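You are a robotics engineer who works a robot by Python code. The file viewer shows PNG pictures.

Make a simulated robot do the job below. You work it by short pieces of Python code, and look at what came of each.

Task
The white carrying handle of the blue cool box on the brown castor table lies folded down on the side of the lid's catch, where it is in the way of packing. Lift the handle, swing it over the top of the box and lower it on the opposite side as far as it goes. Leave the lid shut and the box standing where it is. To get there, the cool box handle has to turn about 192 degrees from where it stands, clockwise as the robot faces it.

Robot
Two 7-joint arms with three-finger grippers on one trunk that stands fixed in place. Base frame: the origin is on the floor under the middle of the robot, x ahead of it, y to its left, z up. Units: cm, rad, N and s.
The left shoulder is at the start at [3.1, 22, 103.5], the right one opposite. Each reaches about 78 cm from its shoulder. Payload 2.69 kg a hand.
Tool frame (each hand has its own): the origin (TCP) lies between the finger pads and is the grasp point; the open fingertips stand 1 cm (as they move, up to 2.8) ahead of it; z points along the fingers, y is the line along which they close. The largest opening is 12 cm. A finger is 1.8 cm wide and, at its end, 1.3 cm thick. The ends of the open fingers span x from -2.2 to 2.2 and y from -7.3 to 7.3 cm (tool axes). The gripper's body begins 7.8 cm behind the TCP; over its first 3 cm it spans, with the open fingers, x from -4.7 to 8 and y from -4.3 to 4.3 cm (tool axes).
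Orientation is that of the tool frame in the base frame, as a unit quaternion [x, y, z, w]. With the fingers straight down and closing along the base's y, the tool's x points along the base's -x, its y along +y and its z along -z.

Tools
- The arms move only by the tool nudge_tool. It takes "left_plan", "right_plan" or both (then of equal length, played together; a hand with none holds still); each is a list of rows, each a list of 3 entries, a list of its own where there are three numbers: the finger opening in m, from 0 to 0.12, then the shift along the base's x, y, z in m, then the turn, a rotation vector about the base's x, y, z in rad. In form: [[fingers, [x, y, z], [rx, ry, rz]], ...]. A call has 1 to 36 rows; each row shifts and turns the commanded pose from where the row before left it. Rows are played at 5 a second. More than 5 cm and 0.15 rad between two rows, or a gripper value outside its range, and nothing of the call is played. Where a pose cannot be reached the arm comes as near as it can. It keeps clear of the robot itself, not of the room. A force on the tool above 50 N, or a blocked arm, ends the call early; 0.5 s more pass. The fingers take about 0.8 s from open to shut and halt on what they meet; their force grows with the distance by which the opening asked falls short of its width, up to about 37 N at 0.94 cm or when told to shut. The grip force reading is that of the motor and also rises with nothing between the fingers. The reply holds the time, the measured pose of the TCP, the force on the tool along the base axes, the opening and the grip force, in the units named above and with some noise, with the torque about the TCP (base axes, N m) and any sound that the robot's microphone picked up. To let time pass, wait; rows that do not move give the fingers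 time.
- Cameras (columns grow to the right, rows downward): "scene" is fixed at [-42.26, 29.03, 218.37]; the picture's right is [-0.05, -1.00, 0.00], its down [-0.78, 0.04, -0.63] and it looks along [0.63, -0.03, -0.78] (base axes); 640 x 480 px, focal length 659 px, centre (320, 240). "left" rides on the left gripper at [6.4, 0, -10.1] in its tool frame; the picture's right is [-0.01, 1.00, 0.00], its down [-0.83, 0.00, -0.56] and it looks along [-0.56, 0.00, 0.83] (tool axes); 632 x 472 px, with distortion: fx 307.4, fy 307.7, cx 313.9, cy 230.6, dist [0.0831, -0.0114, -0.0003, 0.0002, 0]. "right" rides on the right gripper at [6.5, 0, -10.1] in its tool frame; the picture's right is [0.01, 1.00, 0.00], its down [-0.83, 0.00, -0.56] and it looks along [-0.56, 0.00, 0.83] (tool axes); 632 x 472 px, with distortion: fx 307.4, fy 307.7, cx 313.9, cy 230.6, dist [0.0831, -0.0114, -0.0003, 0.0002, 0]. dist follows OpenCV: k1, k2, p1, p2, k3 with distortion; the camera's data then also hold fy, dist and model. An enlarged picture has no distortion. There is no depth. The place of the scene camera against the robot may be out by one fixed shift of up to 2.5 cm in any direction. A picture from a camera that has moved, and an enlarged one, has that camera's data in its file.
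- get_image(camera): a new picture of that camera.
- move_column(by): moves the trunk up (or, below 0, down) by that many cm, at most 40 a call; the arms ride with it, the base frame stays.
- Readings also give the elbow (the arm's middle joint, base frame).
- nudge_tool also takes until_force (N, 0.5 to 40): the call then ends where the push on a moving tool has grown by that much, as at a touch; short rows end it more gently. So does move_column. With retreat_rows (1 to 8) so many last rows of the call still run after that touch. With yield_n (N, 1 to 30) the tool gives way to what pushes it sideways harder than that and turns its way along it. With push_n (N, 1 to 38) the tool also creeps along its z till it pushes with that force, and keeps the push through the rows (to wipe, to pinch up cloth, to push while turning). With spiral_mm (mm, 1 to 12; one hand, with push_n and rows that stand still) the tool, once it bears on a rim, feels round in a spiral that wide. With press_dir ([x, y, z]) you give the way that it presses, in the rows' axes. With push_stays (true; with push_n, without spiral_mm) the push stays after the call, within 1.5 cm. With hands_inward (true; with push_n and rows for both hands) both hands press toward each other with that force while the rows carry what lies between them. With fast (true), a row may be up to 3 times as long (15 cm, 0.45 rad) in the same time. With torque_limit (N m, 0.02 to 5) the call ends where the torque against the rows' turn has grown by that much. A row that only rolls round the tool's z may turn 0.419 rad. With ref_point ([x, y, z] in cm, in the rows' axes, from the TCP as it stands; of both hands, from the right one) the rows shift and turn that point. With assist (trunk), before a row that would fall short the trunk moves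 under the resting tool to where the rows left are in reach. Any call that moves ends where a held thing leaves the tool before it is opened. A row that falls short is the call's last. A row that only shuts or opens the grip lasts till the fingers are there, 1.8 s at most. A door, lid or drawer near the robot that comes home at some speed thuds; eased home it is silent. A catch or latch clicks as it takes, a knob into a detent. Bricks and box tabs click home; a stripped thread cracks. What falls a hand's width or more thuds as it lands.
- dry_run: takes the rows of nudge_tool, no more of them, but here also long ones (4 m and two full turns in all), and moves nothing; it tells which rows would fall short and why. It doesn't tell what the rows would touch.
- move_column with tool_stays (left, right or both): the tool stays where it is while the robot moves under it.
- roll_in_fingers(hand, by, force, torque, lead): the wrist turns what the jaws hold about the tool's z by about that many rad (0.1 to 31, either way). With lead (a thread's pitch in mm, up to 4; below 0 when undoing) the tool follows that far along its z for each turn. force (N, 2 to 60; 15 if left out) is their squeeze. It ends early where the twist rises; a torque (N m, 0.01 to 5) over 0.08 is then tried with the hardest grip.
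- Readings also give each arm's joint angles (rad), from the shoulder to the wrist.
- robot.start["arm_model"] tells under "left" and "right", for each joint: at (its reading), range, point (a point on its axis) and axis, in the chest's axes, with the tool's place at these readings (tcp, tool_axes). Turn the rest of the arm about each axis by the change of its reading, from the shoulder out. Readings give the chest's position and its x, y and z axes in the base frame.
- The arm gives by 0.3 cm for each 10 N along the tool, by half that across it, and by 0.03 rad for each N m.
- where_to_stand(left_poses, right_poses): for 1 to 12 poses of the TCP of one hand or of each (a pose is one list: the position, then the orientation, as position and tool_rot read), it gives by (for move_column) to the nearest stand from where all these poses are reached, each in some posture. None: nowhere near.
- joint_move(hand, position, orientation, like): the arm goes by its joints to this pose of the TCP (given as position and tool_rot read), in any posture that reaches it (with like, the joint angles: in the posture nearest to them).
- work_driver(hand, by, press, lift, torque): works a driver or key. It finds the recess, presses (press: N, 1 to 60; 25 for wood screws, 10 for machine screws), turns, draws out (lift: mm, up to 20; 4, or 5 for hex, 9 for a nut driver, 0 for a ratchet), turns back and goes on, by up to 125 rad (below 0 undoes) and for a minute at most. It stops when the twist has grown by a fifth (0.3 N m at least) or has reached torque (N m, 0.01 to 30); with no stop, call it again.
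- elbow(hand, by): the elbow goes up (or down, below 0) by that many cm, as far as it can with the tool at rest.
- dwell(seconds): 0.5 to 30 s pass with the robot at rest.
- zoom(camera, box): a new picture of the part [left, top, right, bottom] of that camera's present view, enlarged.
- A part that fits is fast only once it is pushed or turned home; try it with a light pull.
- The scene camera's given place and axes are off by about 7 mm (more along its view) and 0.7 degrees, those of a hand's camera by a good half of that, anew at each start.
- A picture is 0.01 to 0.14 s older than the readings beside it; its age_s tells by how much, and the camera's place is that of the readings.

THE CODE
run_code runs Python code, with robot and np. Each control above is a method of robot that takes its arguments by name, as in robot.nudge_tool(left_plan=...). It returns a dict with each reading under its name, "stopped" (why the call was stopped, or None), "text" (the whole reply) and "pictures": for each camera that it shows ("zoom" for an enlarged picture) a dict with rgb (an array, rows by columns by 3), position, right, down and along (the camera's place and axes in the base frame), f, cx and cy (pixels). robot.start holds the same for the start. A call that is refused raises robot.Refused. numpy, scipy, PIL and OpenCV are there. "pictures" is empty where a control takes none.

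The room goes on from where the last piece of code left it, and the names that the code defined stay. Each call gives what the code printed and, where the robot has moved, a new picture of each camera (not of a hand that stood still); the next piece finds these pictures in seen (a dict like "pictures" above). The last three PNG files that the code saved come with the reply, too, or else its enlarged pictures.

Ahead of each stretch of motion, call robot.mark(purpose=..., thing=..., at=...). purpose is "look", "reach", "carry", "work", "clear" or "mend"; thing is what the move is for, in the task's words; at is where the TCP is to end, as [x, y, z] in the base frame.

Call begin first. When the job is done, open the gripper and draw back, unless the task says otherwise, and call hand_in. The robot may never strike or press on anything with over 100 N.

Request:
begin()

```text
The code runs in /workdir/runs/start0.
clock: 0.0
left_position: [32.95, 22.06, 113.88]
left_tool_rot: [-0.001, 1.0, 0.001, 0.001]
left_contact_force: [0.5, -0.5, -0.2]
left_ft_torque: [-0.02, 0.02, 0.03]
left_opening: 12.01
left_gripper_force: 0.0
left_joint angles: [2.96, 0.703, 1.182, 1.553, -0.771, -1.941, 0.841]
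left_elbow: [15.35, 38.93, 124.28]
right_position: [34.32, -21.94, 113.78]
right_tool_rot: [0.001, 1.0, 0.0, 0.001]
right_contact_force: [0.8, -0.6, 0.1]
right_ft_torque: [-0.01, -0.01, -0.03]
right_opening: 11.99
right_gripper_force: 0.2
right_joint angles: [2.96, 0.663, 1.126, 1.494, -0.775, -1.92, 0.782]
right_elbow: [15.4, -37.73, 124.45]
trunk travel left (down, up): [-39.9, 3.9]
chest position: [1.19, -0.04, 104.14]
chest axes: [[0.9537, 0.0, -0.3006], [0.0, 1.0, 0.0], [0.3006, 0.0, 0.9537]]
at 0 s; pictures: scene, right, left
```

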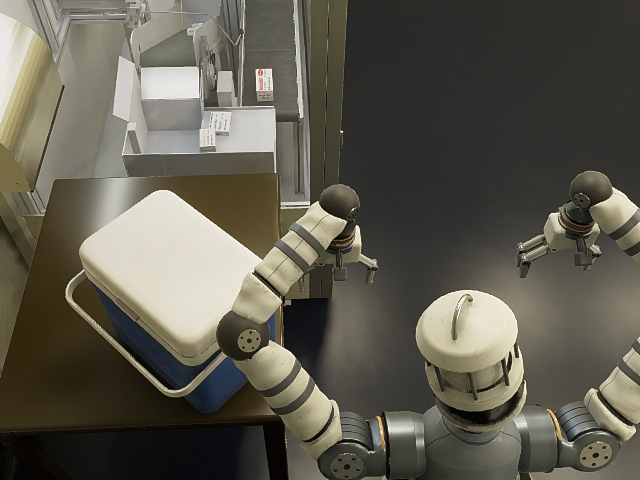

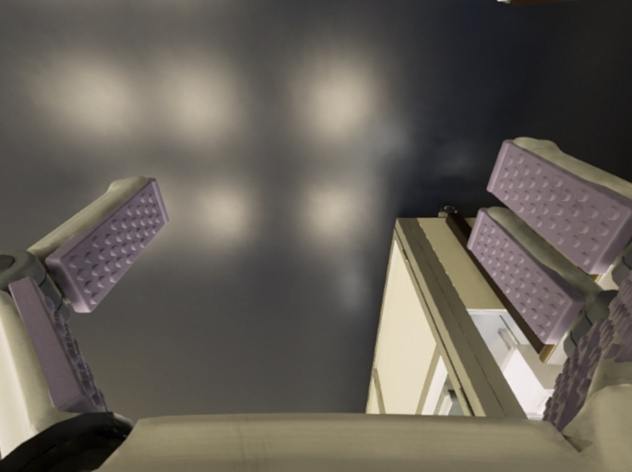

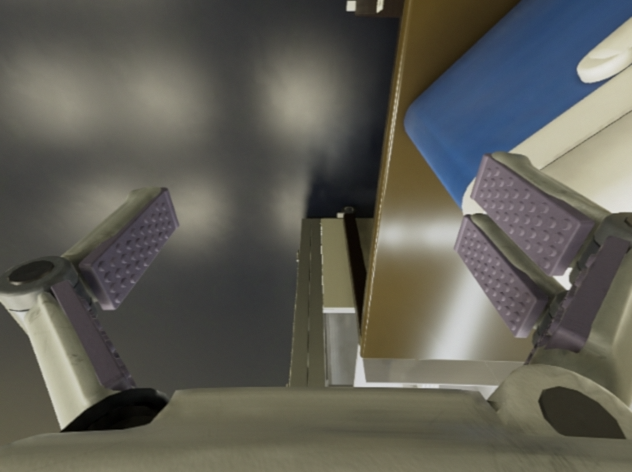

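```python
import cv2
from PIL import Image
S=robot.start
print({k:v for k,v in S.items() if k not in('pictures','text')})
for c,p in S['pictures'].items(): print(c,{k:v for k,v in p.items() if k!='rgb'})
z1=robot.zoom(camera='scene',box=[40,170,320,430]);Z1=z1['pictures']['zoom']
print({k:v for k,v in Z1.items() if k!='rgb'},Z1['rgb'].shape)
Image.fromarray(Z1['rgb']).save('z1.png')
z2=robot.zoom(camera='left',box=[380,0,632,200]);Z2=z2['pictures']['zoom']
Image.fromarray(Z2['rgb']).save('z2.png')
print({k:v for k,v in Z2.items() if k!='rgb'},Z2['rgb'].shape)
```

```text
{'stopped': None, 'clock': 0.0, 'left_position': [32.95, 22.06, 113.88], 'left_tool_rot': [-0.001, 1.0, 0.001, 0.001], 'left_contact_force': [0.5, -0.5, -0.2], 'left_ft_torque': [-0.02, 0.02, 0.03], 'left_opening': 12.01, 'left_gripper_force': 0.0, 'left_joint angles': [2.96, 0.703, 1.182, 1.553, -0.771, -1.941, 0.841], 'left_elbow': [15.35, 38.93, 124.28], 'right_position': [34.32, -21.94, 113.78], 'right_tool_rot': [0.001, 1.0, 0.0, 0.001], 'right_contact_force': [0.8, -0.6, 0.1], 'right_ft_torque': [-0.01, -0.01, -0.03], 'right_opening': 11.99, 'right_gripper_force': 0.2, 'right_joint angles': [2.96, 0.663, 1.126, 1.494, -0.775, -1.92, 0.782], 'right_elbow': [15.4, -37.73, 124.45], 'trunk travel left (down, up)': [-39.9, 3.9], 'chest position': [1.19, -0.04, 104.14], 'chest axes': [[0.9537, 0.0, -0.3006], [0.0, 1.0, 0.0], [0.3006, 0.0, 0.9537]], 'arm_model': {'left': {'at': [2.96008, 0.70284, 1.18089, 1.55299, -0.77213, -1.94116, 0.84107], 'range': [[-1.15192, 2.96706], [-0.40143, 2.56563], [-2.56563, 2.56563], [0.03491, 2.51327], [-2.86234, 2.86234], [-2.00713, 2.00713], [-3.00197, 3.00197]], 'point': [[2.0, 15.42, 0.0], [2.0, 22.02, 0.0], [3.2, 27.67, 6.56], [7.38, 38.85, 23.32], [11.91, 34.74, 30.0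], [20.76, 22.05, 39.74], [22.41, 22.05, 34.5]], 'axis': [[0.0, -1.0, 0.0], [-0.9836, 0.0, 0.1806], [-0.1378, -0.6464, -0.7504], [0.8654, 0.29, -0.4087], [-0.4842, 0.6941, -0.5327], [-0.7101, -0.6674, -0.2243], [-0.3013, 0.0002, 0.9535]], 'slides': [False, False, False, False, False, False, False], 'tcp': [27.4, 22.05, 18.72], 'tool_axes': [[-0.9535, -0.0011, -0.3013], [-0.001, 1.0, -0.0005], [0.3013, -0.0002, -0.9535]]}, 'right': {'at': [2.96008, 0.66375, 1.12609, 1.494, -0.77423, -1.91969, 0.78243], 'range': [[-1.15192, 2.96706], [-0.40143, 2.56563], [-2.56563, 2.56563], [0.03491, 2.51327], [-2.86234, 2.86234], [-2.00713, 2.00713], [-3.00197, 3.00197]], 'point': [[2.0, -15.42, 0.0], [2.0, -22.02, 0.0], [3.24, -27.4, 6.77], [7.63, -37.95, 23.89], [12.5, -34.15, 30.51], [22.24, -22.06, 40.15], [23.9, -22.06, 34.9]], 'axis': [[0.0, -1.0, 0.0], [0.9836, 0.0, -0.1806], [0.1422, -0.6161, 0.7747], [-0.84, 0.3389, 0.4237], [0.533, 0.6617, 0.5273], [0.6716, -0.7099, 0.212], [0.3014, 0.0004, -0.9535]], 'slides': [False, False, False, False, False, False, False], 'tcp': [28.88, -22.05, 19.13], 'tool_axes': [[-0.9535, 0.0011, -0.3014], [0.0009, 1.0, 0.0007], [0.3014, 0.0004, -0.9535]]}}}
scene {'position': array([-42.26,  29.03, 218.37]), 'right': array([-0.0454, -0.999 ,  0.    ]), 'down': array([-0.7753,  0.0353, -0.6306]), 'along': array([ 0.6299, -0.0287, -0.7761]), 'f': 659.4, 'cx': 320.0, 'cy': 240.0, 'age_s': 0.066}
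right {'position': array([ 28.19, -21.88, 123.88]), 'right': array([-3.3e-03,  1.0e+00, -2.0e-04]), 'down': array([0.8302, 0.0028, 0.5574]), 'along': array([ 0.5573,  0.0017, -0.8302]), 'f': 307.4, 'cx': 313.9, 'cy': 230.6, 'fy': 307.7, 'dist': array([ 0.0831, -0.0114, -0.0003,  0.0002,  0.    ]), 'model': 'radial', 'age_s': 0.046}
left {'position': array([ 26.52,  22.17, 123.82]), 'right': array([0.0017, 1.    , 0.0013]), 'down': array([ 0.8316, -0.0021,  0.5555]), 'along': array([ 5.555e-01,  1.000e-04, -8.316e-01]), 'f': 307.4, 'cx': 313.9, 'cy': 230.6, 'fy': 307.7, 'dist': array([ 0.0831, -0.0114, -0.0003,  0.0002,  0.    ]), 'model': 'radial', 'age_s': 0.022}
{'position': array([-42.26,  29.03, 218.37]), 'right': array([-0.0454, -0.999 ,  0.    ]), 'down': array([-0.7753,  0.0353, -0.6306]), 'along': array([ 0.6299, -0.0287, -0.7761]), 'f': 1217.3, 'cx': 578.5, 'cy': 129.2, 'age_s': 0.066} (480, 640, 3)
{'position': array([ 26.52,  22.17, 123.82]), 'right': array([0.0017, 1.    , 0.0013]), 'down': array([ 0.8316, -0.0021,  0.5555]), 'along': array([ 5.555e-01,  1.000e-04, -8.316e-01]), 'f': 755.5, 'cx': -127.5, 'cy': 542.4, 'age_s': 0.022} (472, 632, 3)
at 0 s; pictures: z1.png, z2.png
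```

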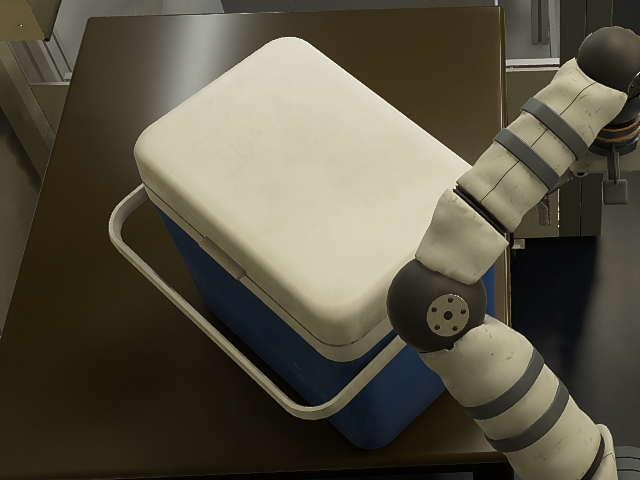

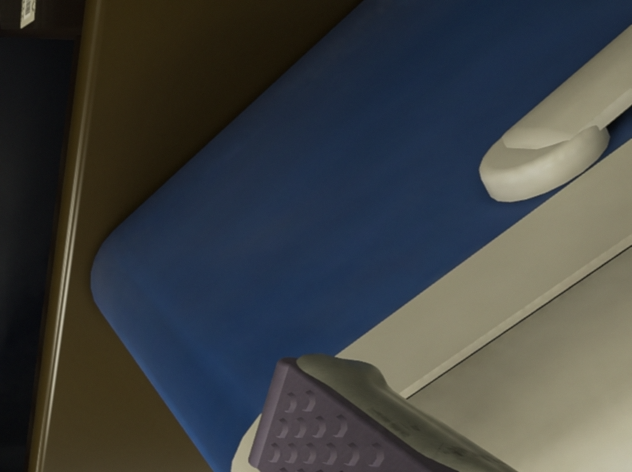

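```python
def zm(cam,box,name):
    p=robot.zoom(camera=cam,box=box)['pictures']['zoom']
    Image.fromarray(p['rgb']).save(name); print(name,{k:v for k,v in p.items() if k in('f','cx','cy')}); return p
Z3=zm('scene',[140,320,280,425],'z3.png')
Z4=zm('scene',[50,220,190,325],'z4.png')
L0=robot.get_image(camera='left')['pictures']['left']
Image.fromarray(L0['rgb']).resize((1264,944),Image.LANCZOS).save('l0.png')
```

```text
z3.png {'f': 3014.4, 'cx': 822.9, 'cy': -365.7}
z4.png {'f': 3014.4, 'cx': 1234.3, 'cy': 91.4}
at 0 s; pictures: z3.png, z4.png, l0.png
```

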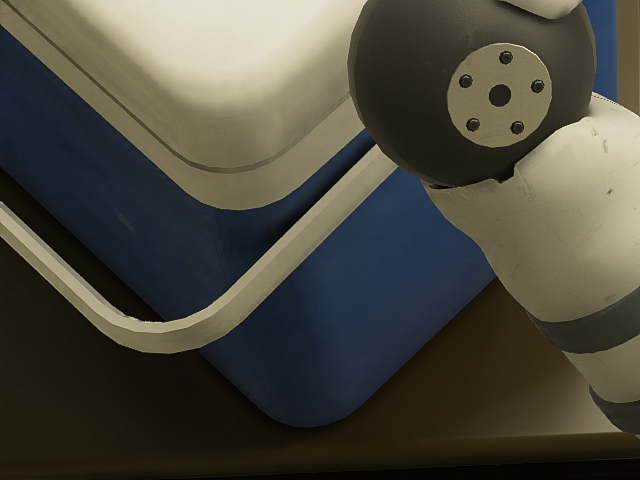

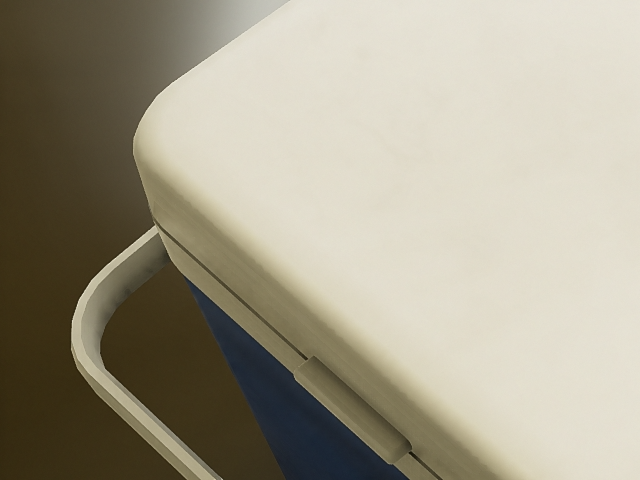

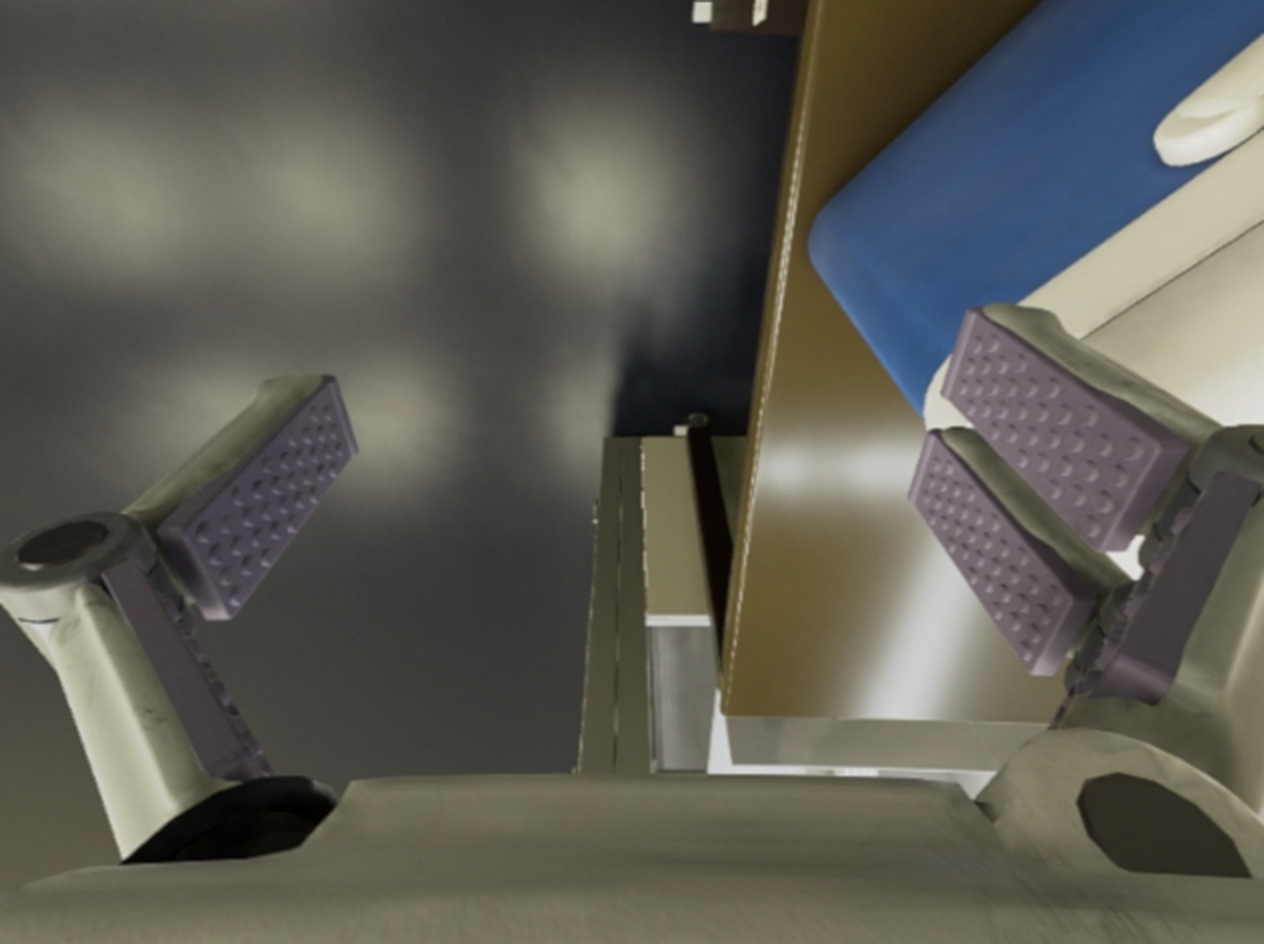

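```python
SC=S['pictures']['scene'];R0=S['pictures']['right']
def ray(p,u,v):
    if p.get('dist') is not None:
        K=np.array([[p['f'],0,p['cx']],[0,p.get('fy',p['f']),p['cy']],[0,0,1]])
        x,y=cv2.undistortPoints(np.array([[[u,v]]],float),K,np.array(p['dist']))[0,0]
    else: x,y=(u-p['cx'])/p['f'],(v-p['cy'])/p['f']
    d=np.array(p['along'])+x*np.array(p['right'])+y*np.array(p['down'])
    return np.array(p['position'],float),d/np.linalg.norm(d)
def proj(p,P):
    P=np.atleast_2d(P)-p['position']
    c=np.stack([P@p['right'],P@p['down'],P@p['along']],1)
    x,y=c[:,0]/c[:,2],c[:,1]/c[:,2]
    if p.get('dist') is not None:
        k1,k2,p1,p2,k3=p['dist'];r=x*x+y*y;g=1+k1*r+k2*r*r
        x,y=x*g+2*p1*x*y+p2*(r+2*x*x),y*g+p1*(r+2*y*y)+2*p2*x*y
    return np.stack([p['f']*x+p['cx'],p.get('fy',p['f'])*y+p['cy']],1)
def tri(*rs):
    A=sum(np.eye(3)-np.outer(d,d) for o,d in rs);b=sum((np.eye(3)-np.outer(d,d))@o for o,d in rs)
    P=np.linalg.solve(A,b);return P.round(2),[round(float(np.linalg.norm(np.cross(P-o,d))),2) for o,d in rs]
def atz(p,u,v,z):
    o,d=ray(p,u,v);return (o+d*(z-o[2])/d[2]).round(2)
print(tri(ray(SC,277.5,173.5),ray(L0,361,357)))
print(tri(ray(SC,277.5,173.5),ray(L0,361,357),ray(R0,543,361)))
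print(tri(ray(L0,361,357),ray(R0,543,361)))
for z in (100,105,110):
    print(z,[atz(Z1,u,v,z) for u,v in[(128,143),(290,30),(335,322)]])
Z5=zm('scene',[130,160,290,280],'z5.png')
Z6=zm('right',[432,200,632,400],'z6.png')
```

```text
(array([106.32,  35.67,  69.54]), [0.08, 0.08])
(array([99.92, 35.13, 74.92]), [0.77, 1.06, 0.41])
(array([97.93, 34.14, 75.87]), [0.48, 0.48])
100 [array([ 54.15,  80.63, 100.  ]), array([ 72.7 ,  62.54, 100.  ]), array([ 27.49,  52.91, 100.  ])]
105 [array([ 50.07,  78.45, 105.  ]), array([ 67.85,  61.13, 105.  ]), array([ 24.55,  51.9 , 105.  ])]
110 [array([ 46.  ,  76.27, 110.  ]), array([ 62.99,  59.71, 110.  ]), array([ 21.6 ,  50.89, 110.  ])]
z5.png {'f': 2637.6, 'cx': 760.0, 'cy': 320.0}
z6.png {'f': 748.5, 'cx': -123.6, 'cy': 73.4}
at 0 s; pictures: z5.png, z6.png
```

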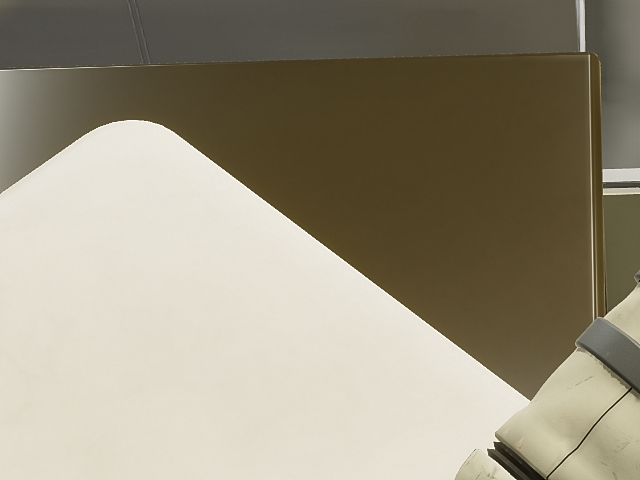

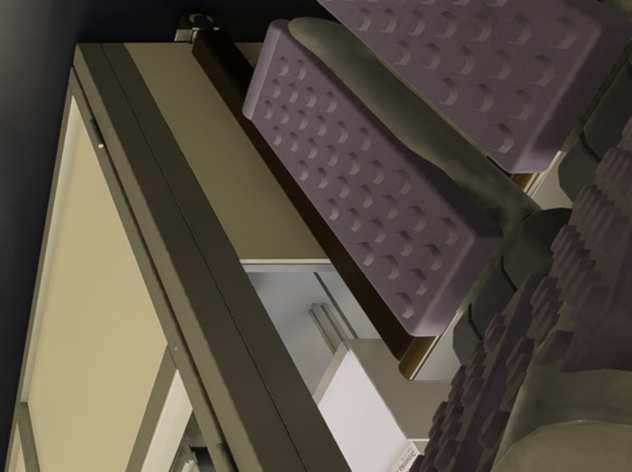

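```python
from scipy.optimize import least_squares
from scipy.spatial.transform import Rotation as Rot
print(tri(ray(L0,363,357),ray(Z6,412,380),ray(Z5,592,54)))
# arm kinematics
AM=S['arm_model']['left']
def chest(r): return np.array(r['chest position']),np.array(r['chest axes']).T
def fk(q,ch,AM=AM):
    R=np.eye(3);t=np.zeros(3);pts=[]
    for i in range(7):
        p=np.array(AM['point'][i]);ax=np.array(AM['axis'][i]);ax=ax/np.linalg.norm(ax)
        pts.append(R@p+t)
        Ri=Rot.from_rotvec(ax*(q[i]-AM['at'][i])).as_matrix()
        t=R@(p-Ri@p)+t;R=R@Ri
    P=R@np.array(AM['tcp'])+t;T=R@np.array(AM['tool_axes']).T
    return ch[0]+ch[1]@P,ch[1]@T,np.array([ch[0]+ch[1]@p for p in pts])
CH=chest(S)
for h in('left','right'):
    P,T,pts=fk(S[h+'_joint angles'],CH,S['arm_model'][h]);print(P,pts.round(1),proj(SC,pts).round(1))
Z7=zm('scene',[290,175,410,295],'z7.png')
Z8=zm('scene',[500,165,640,290],'z8.png')
for h,Z in(('left',Z7),('right',Z8)):
    P,T,pts=fk(S[h+'_joint angles'],CH,S['arm_model'][h]);print(proj(Z,pts[5]),proj(Z,[P+T@np.array(v) for v in [(0,-6.6,1),(1.3,6.6,1),(-1.3,6.6,1)]]))
print(proj(Z3,S['left_elbow']))
```

```text
(array([99.52, 35.21, 75.41]), [1.06, 0.49, 0.62])
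[ 32.92701834  21.97723923 113.7756811 ] [[  3.1  15.4 103.5]
 [  3.1  22.  103.5]
 [  6.2  27.6 109.4]
 [ 15.2  38.8 124.2]
 [ 21.6  34.7 129.2]
 [ 32.9  22.  135.8]
 [ 32.9  22.  130.3]] [[384.6 445.3]
 [347.9 446.9]
 [315.4 417.9]
 [245.1 331.8]
 [268.3 282. ]
 [341.3 201.8]
 [340.5 222.9]]
[ 34.49109681 -22.09001254 113.69873328] [[  3.1 -15.5 103.5]
 [  3.1 -22.1 103.5]
 [  6.3 -27.4 109.6]
 [ 15.7 -38.  124.6]
 [ 22.3 -34.2 129.5]
 [ 34.5 -22.1 135.7]
 [ 34.5 -22.1 130.2]] [[554.9 437.7]
 [591.  436.1]
 [626.5 403.5]
 [701.5 310.2]
 [676.2 262.3]
 [595.3 186.8]
 [585.4 208.1]]
z7.png {'f': 2637.6, 'cx': 200.0, 'cy': 260.0}
z8.png {'f': 2532.1, 'cx': -588.8, 'cy': 288.0}
[[285.13832224 107.03733416]] [[407.98700957 418.76151138]
 [140.46641413 450.72831993]
 [138.82599969 407.45980083]]
[[468.3145238   83.75228741]] [[450.44219056 385.66703356]
 [205.71486754 415.13441224]
 [193.67920471 375.00115655]]
[[477.14495724  49.50681211]]
at 0 s; pictures: z7.png, z8.png
```

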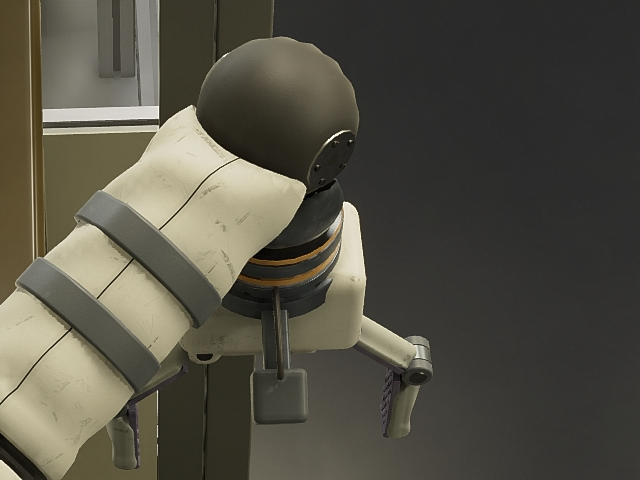

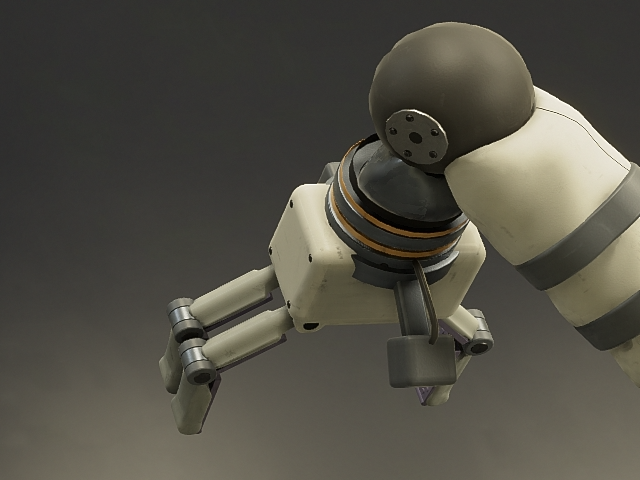

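```python
def adj(p,d):
    q=dict(p);R=Rot.from_rotvec(d[3:6]).as_matrix()
    q['position']=np.array(p['position'])+d[:3]
    for k in('right','down','along'):q[k]=R@np.array(p[k])
    return q
def adjh(p,d):
    M=np.stack([p['right'],p['down'],p['along']],1)
    return adj(p,np.r_[M@d[:3],M@d[3:6]])
names='cx cy yaw La Lb zs zb Ba Bb zt hb hz Ha Ha2 zp'.split()
x0=np.array([46,57,0.8,19,13,100,97,17,11,75,22,96,20,20,96.])
up=np.array([0,0,1.])
def lres(p,uv,P,D):
    out=[]
    for u,v in uv:
        o,d=ray(p,u,v);n=np.cross(D,P-o);n/=np.linalg.norm(n);out.append(n@d)
    return np.array(out)
def res(x,extra=None):
    cx,cy,yaw,La,Lb,zs,zb,Ba,Bb,zt,hb,hz,Ha,Ha2,zp=x[:15]
    ds,dl,dr=x[15:21],x[21:27],x[27:33];tc=np.r_[x[33:35],zt]
    a=np.array([np.cos(yaw),np.sin(yaw),0]);b=np.cross(up,a)
    W=lambda A,B,z:np.array([cx,cy,z])+A*a+B*b
    s=lambda Z:adj(Z,ds);l=lambda Z:adjh(Z,dl)
    r=[];ss=0.0007;sl=0.002
    r+=[lres(s(Z4),[(160,228),(306,358),(412,454),(440,479)],W(0,Lb,zs),a)/ss]
    r+=[lres(s(Z3),[(3,0),(165,148)],W(0,Lb,zs),a)/ss]
    r+=[lres(s(Z3),[(290,150),(348,96)],W(-La,0,zs),b)/ss]
    r+=[lres(s(Z4),[(186,277),(295,378)],W(0,Lb,zb),a)/ss,lres(s(Z3),[(0,27),(190,193)],W(0,Lb,zb),a)/ss]
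    r+=[lres(s(Z3),[(295,192),(365,128)],W(-La,0,zb),b)/ss]
    r+=[lres(l(Z2),[(410,398),(632,245)],W(-La,0,zs),b)/sl,lres(l(Z2),[(337,355),(632,140)],W(-La,0,zb),b)/sl]
    r+=[lres(l(Z2),[(110,235),(360,0)],W(-Ba,0,zt+.5),b)/sl,lres(s(Z3),[(360,408),(497,277)],W(-Ba,0,zt+.5),b)/ss]
    r+=[lres(s(Z3),[(200,350),(265,410),(0,168)],W(0,Bb,zt+.5),a)/ss]
    r+=[[((La-Ba)-(Lb-Bb))/0.3]]
    # catch centre
    r+=[lres(s(Z4),[(359,406)],W(0,Lb,zs),b)/0.002]
    # handle outer lower edges
    r+=[lres(s(Z3),[(0,236),(110,338)],W(0,hb,hz),a)/ss,lres(s(Z4),[(95,394),(184,479)],W(0,hb,hz),a)/ss]
    r+=[[(hz-(zb-5))/1,(Ha-La-1.5),(Ha2-Ha),(zp-zb+2)]]
    # table corner
    r+=[(proj(s(Z5),tc)[0]-(592,54))/5,(proj(l(L0),tc)[0]-(363,357))/1,(proj(adjh(Z6,dr),tc)[0]-(412,380))/2]
    # robot
    r+=[(proj(s(Z7),[32.95,22.05,135.9])[0]-(278,117))/3,(proj(s(Z8),[34.35,-21.95,135.8])[0]-(452,103))/3,(proj(s(Z3),S['left_elbow'])[0]-(472,65))/6]
    r+=[ds[:3]/1.2,ds[3:]/0.009,dl[:3]/0.3,dl[3:]/0.005,dr[:3]/0.3,dr[3:]/0.005]
    if extra: r+=extra(x,W,a,b,s,l)
    return np.concatenate([np.ravel(v) for v in r])
X0=np.r_[x0,np.zeros(18),99,35]
f=least_squares(res,X0);sd=np.sqrt(np.diag(np.linalg.inv(f.jac.T@f.jac)))
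for n,v,e in zip(names,f.x,sd):print(n,round(v,3),round(e,3))
print(f.x[15:].round(3),f.fun.round(1))
ds=f.x[15:21];dl=f.x[21:27]
cx,cy,yaw=f.x[:3];a=np.array([np.cos(yaw),np.sin(yaw),0]);b=np.cross(up,a)
def box(P):return np.array([(P-[cx,cy,0])@a,(P-[cx,cy,0])@b,P[2]]).round(2)
for dz in(3,4,5):
    print(dz,[box(atz(adj(Z5,ds),u,v,f.x[5]+dz)) for u,v in[(0,193),(80,137),(185,137),(528,400)]])
for uv in[(482,170),(520,200),(600,128),(505,148),(632,25),(632,105)]:
    o,d=ray(adjh(Z2,dl),*uv)
    print(uv,[box(o+d*((-f.x[3]-e)-box(o)[0])/(d@a)) for e in(0,0.7,1.4)])
```

```text
cx 283.131 6180349.359
cy -176.202 5970314.204
yaw 0.803 0.004
La 19.038 0.413
Lb 346.674 8593100.225
zs 104.513 1.169
zb 100.947 1.242
Ba 18.297 0.814
Bb 346.074 8593100.006
zt 75.718 0.735
hb 352.499 8593100.238
hz 95.947 1.595
Ha 20.538 1.082
Ha2 20.538 1.473
zp 98.947 1.595
[ 6.7300e-01  2.2000e-01  1.4790e+00 -6.0000e-03  9.0000e-03  1.0000e-03
 -5.1000e-02  1.8600e-01 -1.1600e-01 -7.0000e-03  0.0000e+00 -0.0000e+00
 -7.4000e-02 -5.7000e-02  7.6000e-02  2.0000e-03 -3.0000e-03 -0.0000e+00
  9.9182e+01  3.4792e+01] [-0.6 -0.7 -0.2 -0.2  0.1  1.2  0.8  0.  -0.5  0.4  0.9 -0.6 -0.2 -0.5
 -0.2 -0.   0.7 -0.5 -0.6  0.5 -0.1  0.1 -0.3 -0.4  0.9  0.5 -0.   0.2
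 -0.4 -0.   0.3 -0.   0.   0.   0.  -0.1  1.1  0.1  0.9 -0.2 -0.1 -0.1
  0.5  0.4 -0.3 -0.3 -0.9  0.6  0.2  1.2 -0.7  1.   0.1 -0.2  0.6 -0.4
 -1.5  0.  -0.  -0.2 -0.2  0.3  0.4 -0.6 -0. ]
3 [array([ 19.14, 330.26, 107.51]), array([ 19.13, 324.49, 107.51]), array([ 14.63, 320.48, 107.51]), array([-13.41, 320.83, 107.51])]
4 [array([ 18.28, 330.68, 108.51]), array([ 18.27, 324.95, 108.51]), array([ 13.8 , 320.97, 108.51]), array([-13.99, 321.33, 108.51])]
5 [array([ 17.41, 331.08, 109.51]), array([ 17.4 , 325.42, 109.51]), array([ 12.98, 321.47, 109.51]), array([-14.56, 321.82, 109.51])]
(482, 170) [array([-19.04, 333.09,  97.51]), array([-19.74, 332.64,  98.63]), array([-20.44, 332.18,  99.75])]
(520, 200) [array([-19.04, 332.49, 100.09]), array([-19.74, 332.06, 101.11]), array([-20.44, 331.62, 102.12])]
(600, 128) [array([-19.04, 335.  ,  99.62]), array([-19.74, 334.47, 100.65]), array([-20.44, 333.93, 101.68])]
(505, 148) [array([-19.04, 333.93,  97.32]), array([-19.74, 333.44,  98.45]), array([-20.44, 332.94,  99.58])]
(632, 25) [array([-19.04, 338.38,  96.25]), array([-19.74, 337.7 ,  97.43]), array([-20.44, 337.02,  98.6 ])]
(632, 105) [array([-19.04, 335.8 ,  99.66]), array([-19.74, 335.23, 100.69]), array([-20.44, 334.65, 101.72])]
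at 0 s; pictures: none, as the robot has not moved
```

```python
def ex0(x,W,a,b,s,l): return [[(x[4]-13.2)/0.3]]
f=least_squares(res,X0,kwargs=dict(extra=ex0));X1=f.x.copy()
print(dict(zip(names,f.x.round(2))))
cx,cy,yaw=f.x[:3];a=np.array([np.cos(yaw),np.sin(yaw),0]);b=np.cross(up,a);zp=99.0;Rh=18.7
def W(A,B,z):return np.array([cx,cy,z])+A*a+B*b
def rad(ph):ph=np.radians(ph);return b*np.cos(ph)+up*np.sin(ph)
def ori(ps,th):
    th=np.radians(th);z=a*np.sin(th)-rad(ps)*np.cos(th);x=-a*np.cos(th)-rad(ps)*np.sin(th)
    return Rot.from_matrix(np.stack([x,np.cross(z,x),z],1))
def pose(ph,th,ag,back=1.3,ps=None):
    R=ori(ph if ps is None else ps,th);return W(ag,0,zp)+Rh*rad(ph)-back*R.as_matrix()[:,2],R
def rows(start,poses,op):
    P,R=start;out=[]
    ops=op if np.ndim(op) else [op]*len(poses)
    for (P2,R2),o in zip(poses,ops):
        out.append([float(o),((P2-P)/100).tolist(),(R2*R.inv()).as_rotvec().tolist()]);P,R=P2,R2
    return out
def cur(r):return np.array(r['left_position']),Rot.from_quat(r['left_tool_rot'])
for th,ag in[(15,-13),(20,-13),(25,-13),(30,-12)]:
    ps=[(W(-30,5,114),Rot.from_rotvec([0,0,-0.35])*ori(65,8)),(W(-23,24,105),ori(25,th)),pose(-6,th,ag,7),pose(-6,th,ag)]+[pose(p,th,ag) for p in np.linspace(2,186,24)]+[pose(186,th,ag,7)]
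    d=robot.dry_run(left_plan=rows(cur(S),ps,0.05));print(th,ag,d['text'][:1500],'\n')
```

```text
{'cx': np.float64(43.29), 'cy': np.float64(55.49), 'yaw': np.float64(0.8), 'La': np.float64(19.04), 'Lb': np.float64(13.2), 'zs': np.float64(104.51), 'zb': np.float64(100.95), 'Ba': np.float64(18.3), 'Bb': np.float64(12.6), 'zt': np.float64(75.72), 'hb': np.float64(19.03), 'hz': np.float64(95.95), 'Ha': np.float64(20.54), 'Ha2': np.float64(20.54), 'zp': np.float64(98.95)}
15 -13 left hand would fall short: row 1, 2, 3, 11, 12, 13, 14, 15, 16, 17, 18, 19, 20, 21, 22, 23, 24, 25, 26, 27, 28, 29 (row 1: joint 1, 6 at its end (1 is at the shoulder); short by 13.7 cm and 0.436 rad; no clear posture reaches the last pose from here; it does with the tool turned by [-0.035, 0.035, -0.524] rad about the base axes; with assist the robot looks for a place from which the rows are in reach) 

20 -13 left hand would fall short: row 1, 2, 3, 13, 14, 15, 16, 17, 18, 19, 20, 21, 22, 23, 24, 25, 26, 27, 28, 29 (row 1: joint 1, 6 at its end (1 is at the shoulder); short by 13.7 cm and 0.436 rad; no clear posture reaches the last pose from here; it does with the tool turned by [-0.035, 0.035, -0.524] rad about the base axes; with assist the robot looks for a place from which the rows are in reach) 

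25 -13 left hand would fall short: row 1, 2, 3, 12, 13, 14, 15, 16, 17, 18, 19, 20, 21, 22, 23, 24, 25, 26, 27, 28, 29 (row 1: joint 1, 6 at its end (1 is at the shoulder); short by 13.7 cm and 0.436 rad; no clear posture reaches the last pose from here; it does with the tool turned by [0.314, 0.157, -0.384] rad about the base axes; with assist the robot looks for a place from which the rows are in reach) 

30 -12 left hand would fall short: row 1, 2, 3, 13, 14, 15, 16, 17, 18, 19, 20, 21, 22, 23, 24, 25, 26, 27, 28, 29 (row 1: joint 1, 6 at its end (1 is at the shoulder); short by 13.7 cm and 0.436 rad; another posture of the arm reaches the last pose; with assist the robot looks for a place from which the rows are in reach)
at 0 s; pictures: scene
```

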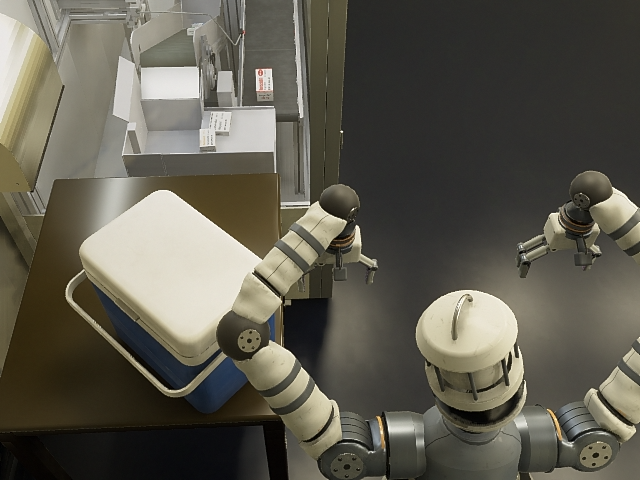

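```python
RG=np.array(AM['range'])
P0,T0,pts0=fk(np.zeros(7),(np.zeros(3),np.eye(3)));print(P0.round(2),T0.round(2),pts0.round(2))
def axes(q):
    R=np.eye(3);o=[]
    for i in range(7):
        ax=np.array(AM['axis'][i]);o.append(R@ax);R=R@Rot.from_rotvec(ax*(q[i]-AM['at'][i])).as_matrix()
    return np.array(o)
print(axes(np.zeros(7)).round(3))
def pl(p):return [*p[0].tolist(),*p[1].as_quat().tolist()]
for th in(0,15,30,45):
    w=robot.where_to_stand(left_poses=[pl(pose(p,th,-13)) for p in np.linspace(-6,186,9)]);print(th,w['text'])
```

```text
[  2.    22.03 -78.05] [[-1. -0. -0.]
 [-0.  1. -0.]
 [ 0. -0. -1.]] [[  2.    15.42   0.  ]
 [  2.    22.02   0.  ]
 [  2.    22.02  -8.74]
 [ -0.83  22.03 -29.12]
 [  2.    22.03 -37.73]
 [  2.    22.03 -56.01]
 [  1.99  22.02 -61.5 ]]
[[ 0. -1.  0.]
 [ 1.  0. -0.]
 [ 0. -0.  1.]
 [-0.  1.  0.]
 [ 0. -0.  1.]
 [ 0. -1.  0.]
 [ 0.  0.  1.]]
0 by: None
15 by: None
30 by: None
45 by: None
at 0 s; pictures: scene
```

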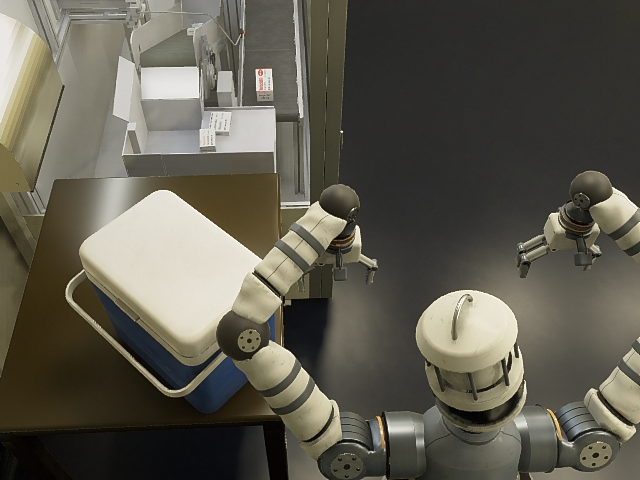

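```python
SH=np.array([2,22.02,0]);E0=np.array([-2.83,0,-29.12]);F0=np.array([2.83,0,-26.89]);TT=np.diag([-1.,1,-1])
def Ry(t):c,s=np.cos(t),np.sin(t);return np.array([[c,0,s],[0,1,0],[-s,0,c]])
q4s=np.linspace(0.21,2.9,600);dd=np.array([np.linalg.norm(E0+Ry(t)@F0) for t in q4s]);print(dd[[0,100,-1]],np.interp(2.513,q4s,dd))
NS=72;SW=np.arange(NS)*2*np.pi/NS
wrap=lambda x:(x+np.pi)%(2*np.pi)-np.pi
def ik(P,R,ch=None):
    ch=ch or CH
    p=ch[1].T@(P-ch[0]);T=ch[1].T@R.as_matrix();w=p-22.04*T[:,2]-SH;d=np.linalg.norm(w)
    if d>dd[0]:return None
    q4=np.interp(-d,-dd,q4s);w0=E0+Ry(q4)@F0;w0/=np.linalg.norm(w0);n=w/d
    e0=E0-(E0@w0)*w0;e0/=np.linalg.norm(e0);A=np.stack([w0,e0,np.cross(w0,e0)],1)
    dn=ch[1].T@(-up);u=dn-(dn@n)*n;u/=np.linalg.norm(u);v=np.cross(n,u)
    e=np.cos(SW)[:,None]*u+np.sin(SW)[:,None]*v
    B=np.stack([np.tile(n,(NS,1)),e,np.cross(n,e)],2);Rs=B@A.T
    s=Rot.from_matrix(Rs).as_euler('YXZ');s[:,0]*=-1
    s2=wrap(np.c_[s[:,0]+np.pi,np.pi-s[:,1],s[:,2]+np.pi])
    Rw=np.transpose(Rs@Ry(q4),(0,2,1))@T@TT.T
    t=Rot.from_matrix(Rw).as_euler('ZYZ');t[:,1]*=-1
    t2=wrap(np.c_[t[:,0]+np.pi,-t[:,1],t[:,2]+np.pi])
    Q=np.array([np.c_[x,np.full(NS,q4),y] for x in(s,s2) for y in(t,t2)])
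    el=ch[0]+(SH+Rs@E0)@ch[1].T
    return Q,el,d
def marg(Q):return np.minimum(Q-RG[:,0],RG[:,1]-Q)
def show(p,ch=None):
    k=ik(*p,ch)
    if k is None:return 'far'
    m=marg(k[0]);o=[]
    for br in(0,1):
        o.append(''.join('#' if m[br,i].min()>0.03 else str(m[br,i].argmin()+1) for i in range(-24,48,2)))
    return ' | '.join(o)+' d=%.0f'%k[2]
print(show(cur(S)))
for th in(20,35,50):
    print(th)
    for ph in np.linspace(-6,186,13):print('%4d'%ph,show(pose(ph,th,-13)))
```

```text
[56.29522218 54.83253259 12.56467164] 22.79693483214929
222226666666666666666661111111111111 | 222226666666666666666661111111111111 d=44
20
  -6 666666666666##########11111111116666 | 666666666666#######75551111111116666 d=47
  10 6666666666666#######1111111111111666 | 6666666666666#######1111111111111666 d=46
  26 66666666666666####111111111111111166 | 66666666666666####111111111111111166 d=46
  42 666666666666666#11111111111111111166 | 666666666666666#11111111111111111166 d=46
  58 66666666666636611111111111111111111# | 66666666666636611111111111111111111# d=46
  74 ##666666666666666111111111111111111# | ##666666666666666111111111111111111# d=47
  90 ####66666666666666661111111111111111 | ####66666666666666661111111111111111 d=48
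 106 ######666666666666666661111111111111 | ######666666666666666661111111111577 d=49
 122 222222#666333666666666666661111111## | 772222#66633366666666666666111111555 d=51
 138 22222222633333666666666666666######2 | 55722222633333666666666666666#####55 d=53
 154 2222222263333366666666666666666####2 | 5557222263333366666666666666666####2 d=54
 170 2222222263333366666666666666666666#2 | 2555777763333366666666666666666666#2 d=55
 186 666666666633336666666666666666666666 | 665557776633336666666666666666666666 d=56
35
  -6 66666666666###########11111111111666 | 66666666666########77511111111111666 d=42
  10 666666666666########1111111111111166 | 666666666666########1111111111111166 d=41
  26 666666666666#######11111111111111166 | 666666666666#######11111111111111166 d=40
  42 66666666666666###11111111111111111#6 | 66666666666666###11111111111111111#6 d=40
  58 #6666666666666611111111111111111111# | #6666666666666611111111111111111111# d=40
  74 ###66666666666666111111111111111111# | ###66666666666666111111111111111111# d=41
  90 222###666666666666661111111111111111 | 222###666666666666661111111111111111 d=42
 106 2222222#3333366666666611111111111111 | 2222222#3333366666666611111111111111 d=44
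 122 222222222333336666666666611111111112 | 222222222333336666666666611111111115 d=46
 138 222222222333336666666666666##1111122 | 522222222333336666666666666##1111122 d=47
 154 2222222223333366666666666666#####222 | 2222222223333366666666666666#####222 d=49
 170 22222222233333666666666666666###2222 | 22222222233333666666666666666###2222 d=50
 186 222222222333333666666666666666##2222 | 222222222333333666666666666666##2222 d=51
50
  -6 6666666666############11111111111666 | 6666666666##########7511111111111666 d=36
  10 66666666666#########1111111111111166 | 66666666666#########1111111111111166 d=35
  26 666666666666#######111111111111111#6 | 666666666666#######111111111111111#6 d=34
  42 6666666666666#####1111111111111111## | 6666666666666#####1111111111111111## d=34
  58 ##6666666666666##11111111111111111## | ##6666666666666##11111111111111111## d=34
  74 2###66666666633661111111111111111112 | 2###66666666633661111111111111111112 d=35
  90 22222##33666666666611111111111111112 | 22222##33666666666611111111111111112 d=36
 106 222222223333366666666611111111111111 | 222222223333366666666611111111111111 d=38
 122 222222222333336666666666111111111111 | 222222222333336666666666111111111111 d=40
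 138 22222222233333366666666666#111111122 | 22222222233333366666666666#111111122 d=41
 154 222222222333333666666666666######222 | 222222222333333666666666666######222 d=43
 170 2222222223333336666666666666####2222 | 2222222223333336666666666666####2222 d=44
 186 22222222333333366666666666666###2222 | 22222222333333366666666666666###2222 d=45
at 0 s; pictures: none, as the robot has not moved
```

```python
def show(p,ch=None):
    k=ik(*p,ch)
    if k is None:return 'far'
    m=marg(k[0]);o=[]
    for br in(0,2):
        o.append(''.join('#' if m[br,i].min()>0.03 else str(m[br,i].argmin()+1) for i in range(-12,48,2)))
    return ' | '.join(o)+' d=%.0f'%k[2]
k=ik(*cur(S));i=np.abs(k[0]-S['left_joint angles']).sum(2);print(np.unravel_index(i.argmin(),i.shape),i.min())
for ag,th,p0,p1 in[(-12,15,30,110),(-12,30,30,110),(-12,30,30,130),(0,30,30,110),(0,45,20,120)]:
    print(ag,th,p0,p1)
    for ph,ps in zip(np.linspace(-6,186,9),np.linspace(p0,p1,9)):print('%4d %4d'%(ph,ps),show(pose(ph,th,ag,ps=ps)))
```

```text
(np.int64(0), np.int64(21)) 0.12808237168836145
-12 15 30 110
  -6   30 666666666#####1111111111111166 | 661111111###################66 d=47
  18   40 6666666666##111111111111111166 | 6661111166##############222#66 d=48
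  42   50 666666666111111111111111111116 | 6666661163333333###22222222222 d=48
  66   60 66666666661111111111111111111# | 666666666666333333322222222222 d=49
  90   70 66666666666611111111111111111# | 6666666666666##333333222222222 d=49
 114   80 66666666666666611111111111111# | 226666666666666##3333332222222 d=49
 138   90 6666666666666666##1111111111## | 2222666666666666###33333222222 d=50
 162  100 6666663666666666######111##### | 2222226666666666##222333222222 d=50
 186  110 22663336666666666############2 | 222222266666666662222223222222 d=49
-12 30 30 110
  -6   30 6666666#######11111111111111#6 | 611111111####################6 d=42
  18   40 66666666#####111111111111111#6 | 66111111##########222222222222 d=42
  42   50 666666666##11111111111111111## | 666611116########2222222222222 d=43
  66   60 66666633611111111111111111111# | 666666666633333333222222222222 d=43
  90   70 66666666666611111111111111111# | 266666666666##3333332222222222 d=44
 114   80 666666666666661111111111111111 | 22266666666666###3333332222222 d=44
 138   90 266666366666666##1111111111112 | 222222666666666####33333222222 d=44
 162  100 2233333666666666####1111111122 | 2222222666666666###22233222222 d=44
 186  110 2223333366666666############22 | 2222222111666666##222222222222 d=44
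-12 30 30 130
  -6   30 6666666#######11111111111111#6 | 611111111####################6 d=42
  18   42 66666666####1111111111111111#6 | 66611111##########222222222222 d=42
  42   55 666666666#111111111111111111## | 666661116##333###2222222222222 d=42
  66   67 66666666661111111111111111111# | 666666666663333333322222222222 d=43
  90   80 666666666666611111111111111111 | 2266666666666##333333222222222 d=44
 114   92 #66666666666666111111111111111 | 2222266666666666##333332222222 d=46
 138  105 22633336666666666##11111111112 | 22222226666666666##22333222222 d=47
 162  117 222333336666666666##########22 | 222222226666666666222222222222 d=47
 186  130 2223333366666666666########222 | 222222221166666666222222222222 d=48
0 30 30 110
  -6   30 66666#########1111111111111### | 1111111111#################### d=51
  18   40 666666######1111111111111111## | 6611111111#################### d=51
  42   50 666633333#111111111111111111## | 666661111#33333333#####2222222 d=51
  66   60 666333336##11111111111111111## | 666666666####33333333222222222 d=52
  90   70 6633333366###111111111111111## | 2266566666######33333322222222 d=52
 114   80 #6333333666#####11111111111### | 22222656666#######333332222222 d=53
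 138   90 ##3333333666################## | 222222255666######233333222222 d=53
 162  100 ###3333335666################# | 2222222225222####2222333222222 d=53
 186  110 ###3333335566################# | 222222221111112222222233322222 d=52
0 45 20 120
  -6   20 666############111111111111### | 1111111111#################### d=46
  18   32 66666########11111111111111### | 1111111111#################22# d=45
  42   45 656666######1111111111111111## | 6511111111##########2222222222 d=45
  66   57 6666333333#11111111111111111## | 6666111111#3333333332222222222 d=46
  90   70 #633333333###111111111111111## | 222665666######333333222222222 d=46
 114   82 ##333333336####1111111111111## | 22222265666######3333332222222 d=47
 138   95 ##33333335666######11111111### | 2222222255666######33333222222 d=48
 162  107 2##3333333566################# | 22222221111111#####22333222222 d=49
 186  120 22#33333335556###############2 | 222222111111111###222223322222 d=49
at 0 s; pictures: none, as the robot has not moved
```

```python
FL=Rot.from_rotvec([0,0,np.pi])
def best(p,lo=2,hi=40):
    k=ik(*p)
    if k is None or k[2]>55.7:return -1,0,None
    m=marg(k[0][0]).min(1)[lo:hi];i=m.argmax();return m[i],(i+lo)*5,k[0][0][i+lo]
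for ag in(-8,-3,0,4):
  for th in(20,30,40):
    s=''
    for ph in(-6,20,45,70,90,115,140,165,186):
        ok=[l for l in range(-85,60,5) if best(pose(ph,th,ag,ps=ph+l))[0]>0.06]
        s+=' %4d:[%s]'%(ph,'%3d %3d'%(min(ok),max(ok)) if ok else '   -   ')
    print(ag,th,s)
for ph,ps in zip(np.linspace(-6,186,9),np.linspace(25,130,9)):
    m,sw,q=best(pose(ph,30,0,ps=ps));print(ph,ps,round(m,2),sw,q.round(2) if q is not None else None)
```

```text
-8 20    -6:[-85  55]   20:[-85  35]   45:[-85  -5]   70:[-85 -25]   90:[-85 -35]  115:[-85  55]  140:[-85  -5]  165:[-85 -30]  186:[-85 -45]
-8 30    -6:[-85  55]   20:[-85  55]   45:[-85  10]   70:[-85 -20]   90:[-85 -30]  115:[-80  55]  140:[-85  55]  165:[-85  55]  186:[-85  55]
-8 40    -6:[-85  55]   20:[-85  55]   45:[-85  20]   70:[-85 -20]   90:[-85 -20]  115:[-85  55]  140:[-85  55]  165:[-85  55]  186:[-85  55]
-3 20    -6:[-85  55]   20:[-85  35]   45:[-85  -5]   70:[-85 -15]   90:[-85  55]  115:[-85 -20]  140:[-85 -40]  165:[-85 -55]  186:[-85 -65]
-3 30    -6:[-85  55]   20:[-85  55]   45:[-85  15]   70:[-85   0]   90:[-85  55]  115:[-85  55]  140:[-85  55]  165:[-85  55]  186:[-85 -40]
-3 40    -6:[-85  55]   20:[-85  55]   45:[-85  35]   70:[-85  10]   90:[-85   0]  115:[-85  55]  140:[-85  55]  165:[-85  55]  186:[-85  55]
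0 20    -6:[-85  55]   20:[-85  55]   45:[-85  10]   70:[-85  55]   90:[-85 -30]  115:[-85 -45]  140:[-85 -60]  165:[-85 -70]  186:[-85 -80]
0 30    -6:[-85  55]   20:[-85  55]   45:[-85  35]   70:[-85  20]   90:[-85  55]  115:[-85  55]  140:[-85 -30]  165:[-85 -45]  186:[-85 -60]
0 40    -6:[-85  55]   20:[-85  55]   45:[-85  55]   70:[-85  35]   90:[-85  55]  115:[-85  55]  140:[-85  55]  165:[-85  55]  186:[-85  55]
4 20    -6:[   -   ]   20:[-85 -85]   45:[-85 -70]   70:[-85 -60]   90:[-85 -65]  115:[-85 -70]  140:[-85 -80]  165:[   -   ]  186:[   -   ]
4 30    -6:[-85  55]   20:[-85  55]   45:[-85  55]   70:[-85  55]   90:[-85 -15]  115:[-85 -40]  140:[-85 -55]  165:[-85 -70]  186:[-85 -80]
4 40    -6:[-85  55]   20:[-85  55]   45:[-85  55]   70:[-85  55]   90:[-85  55]  115:[-85  55]  140:[-85  55]  165:[-85 -40]  186:[-85 -50]
-6.0 25.0 0.6 50 [-0.48  1.17 -1.67  1.07 -1.09 -1.4   0.26]
18.0 38.125 0.41 40 [-0.59  1.36 -1.34  1.07 -1.38 -1.6   0.42]
42.0 51.25 0.19 30 [ 2.52  1.51  2.04  1.05 -1.71 -1.82  0.52]
66.0 64.375 0.13 40 [ 2.78  1.26  1.7   1.   -1.81 -1.88  0.58]
90.0 77.5 0.14 60 [ 2.77  1.    1.51  0.92 -1.81 -1.87  0.64]
114.0 90.625 0.22 90 [ 2.75  0.74  1.18  0.81 -1.66 -1.78  0.68]
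138.0 103.75 0.32 120 [ 2.65  0.48  0.83  0.69 -1.45 -1.69  0.68]
162.0 116.875 0.46 160 [ 2.5   0.19  0.26  0.58 -1.01 -1.55  0.64]
186.0 130.0 0.48 175 [ 2.28  0.07  0.06  0.51 -0.93 -1.53  0.64]
at 0 s; pictures: none, as the robot has not moved
```

```python
from scipy.interpolate import CubicSpline
from scipy.spatial.transform import RotationSpline
def spline(ws,ns):
    t=np.r_[0,np.cumsum(ns)];cs=CubicSpline(t,[w[0] for w in ws],bc_type='natural')
    R0_=ws[len(ws)//2][1];rs=CubicSpline(t,[(w[1]*R0_.inv()).as_rotvec() for w in ws],bc_type='natural')
    return [(cs(i),Rot.from_rotvec(rs(i))*R0_) for i in range(1,t[-1]+1)]
for th,ag,p0,p1 in[(35,0,10,160),(35,-1,10,160),(35,-2,10,165),(35,-1,-6,186),(35,0,20,145),(30,-2,15,150),(30,0,20,130)]:
    ws=[cur(S),(W(-13,0,116),Rot.from_rotvec([0,0,-0.25])*ori(72,32)),(W(-5,18,112),ori(40,38)),pose(-6,th,ag,7,p0)]
    ap=spline(ws,[4,3,3])
    ps=ap+[pose(-6,th,ag,ps=p0)]+[pose(p,th,ag,ps=s) for p,s in zip(np.linspace(-6,186,25)[1:],np.linspace(p0,p1,25)[1:])]+[pose(186,th,ag,6,p1)]
    d=robot.dry_run(left_plan=rows(cur(S),ps,0.05));print(th,ag,p0,p1,d['text'][:400],'\n')
```

```text
35 0 10 160 left hand would fall short: row 34, 35, 36 (row 34: the arm is stretched; short by 1.9 cm and 0.07 rad; no clear posture reaches the last pose from here; it does with the tool turned by [0.122, -0.122, -0.489] rad about the base axes; with assist the robot looks for a place from which the rows are in reach) 

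35 -1 10 160 left hand would fall short: row 35, 36 (row 35: the arm is stretched; short by 0.8 cm and 0.035 rad; the last pose is in reach with the trunk moved by -5.0 cm; with assist the robot looks for a place from which the rows are in reach) 

35 -2 10 165 left hand would fall short: row 36 (row 36: the arm is stretched; short by 3.5 cm and 0.0 rad; the last pose is in reach with the trunk moved by -5.0 cm; with assist the robot looks for a place from which the rows are in reach) 

35 -1 -6 186 left hand would fall short: row 33, 34, 35, 36 (row 33: the arm is stretched; short by 2.8 cm and 0.14 rad; the last pose is in reach with the trunk moved by -10.0 cm; with assist the robot looks for a place from which the rows are in reach) 

35 0 20 145 every row is in reach 

30 -2 15 150 left hand would fall short: row 35, 36 (row 35: the arm is stretched; short by 1.8 cm and 0.07 rad; no clear posture reaches the last pose from here; it does with the tool turned by [0.192, -0.175, -0.454] rad about the base axes; with assist the robot looks for a place from which the rows are in reach) 

30 0 20 130 every row is in reach
at 0 s; pictures: scene
```

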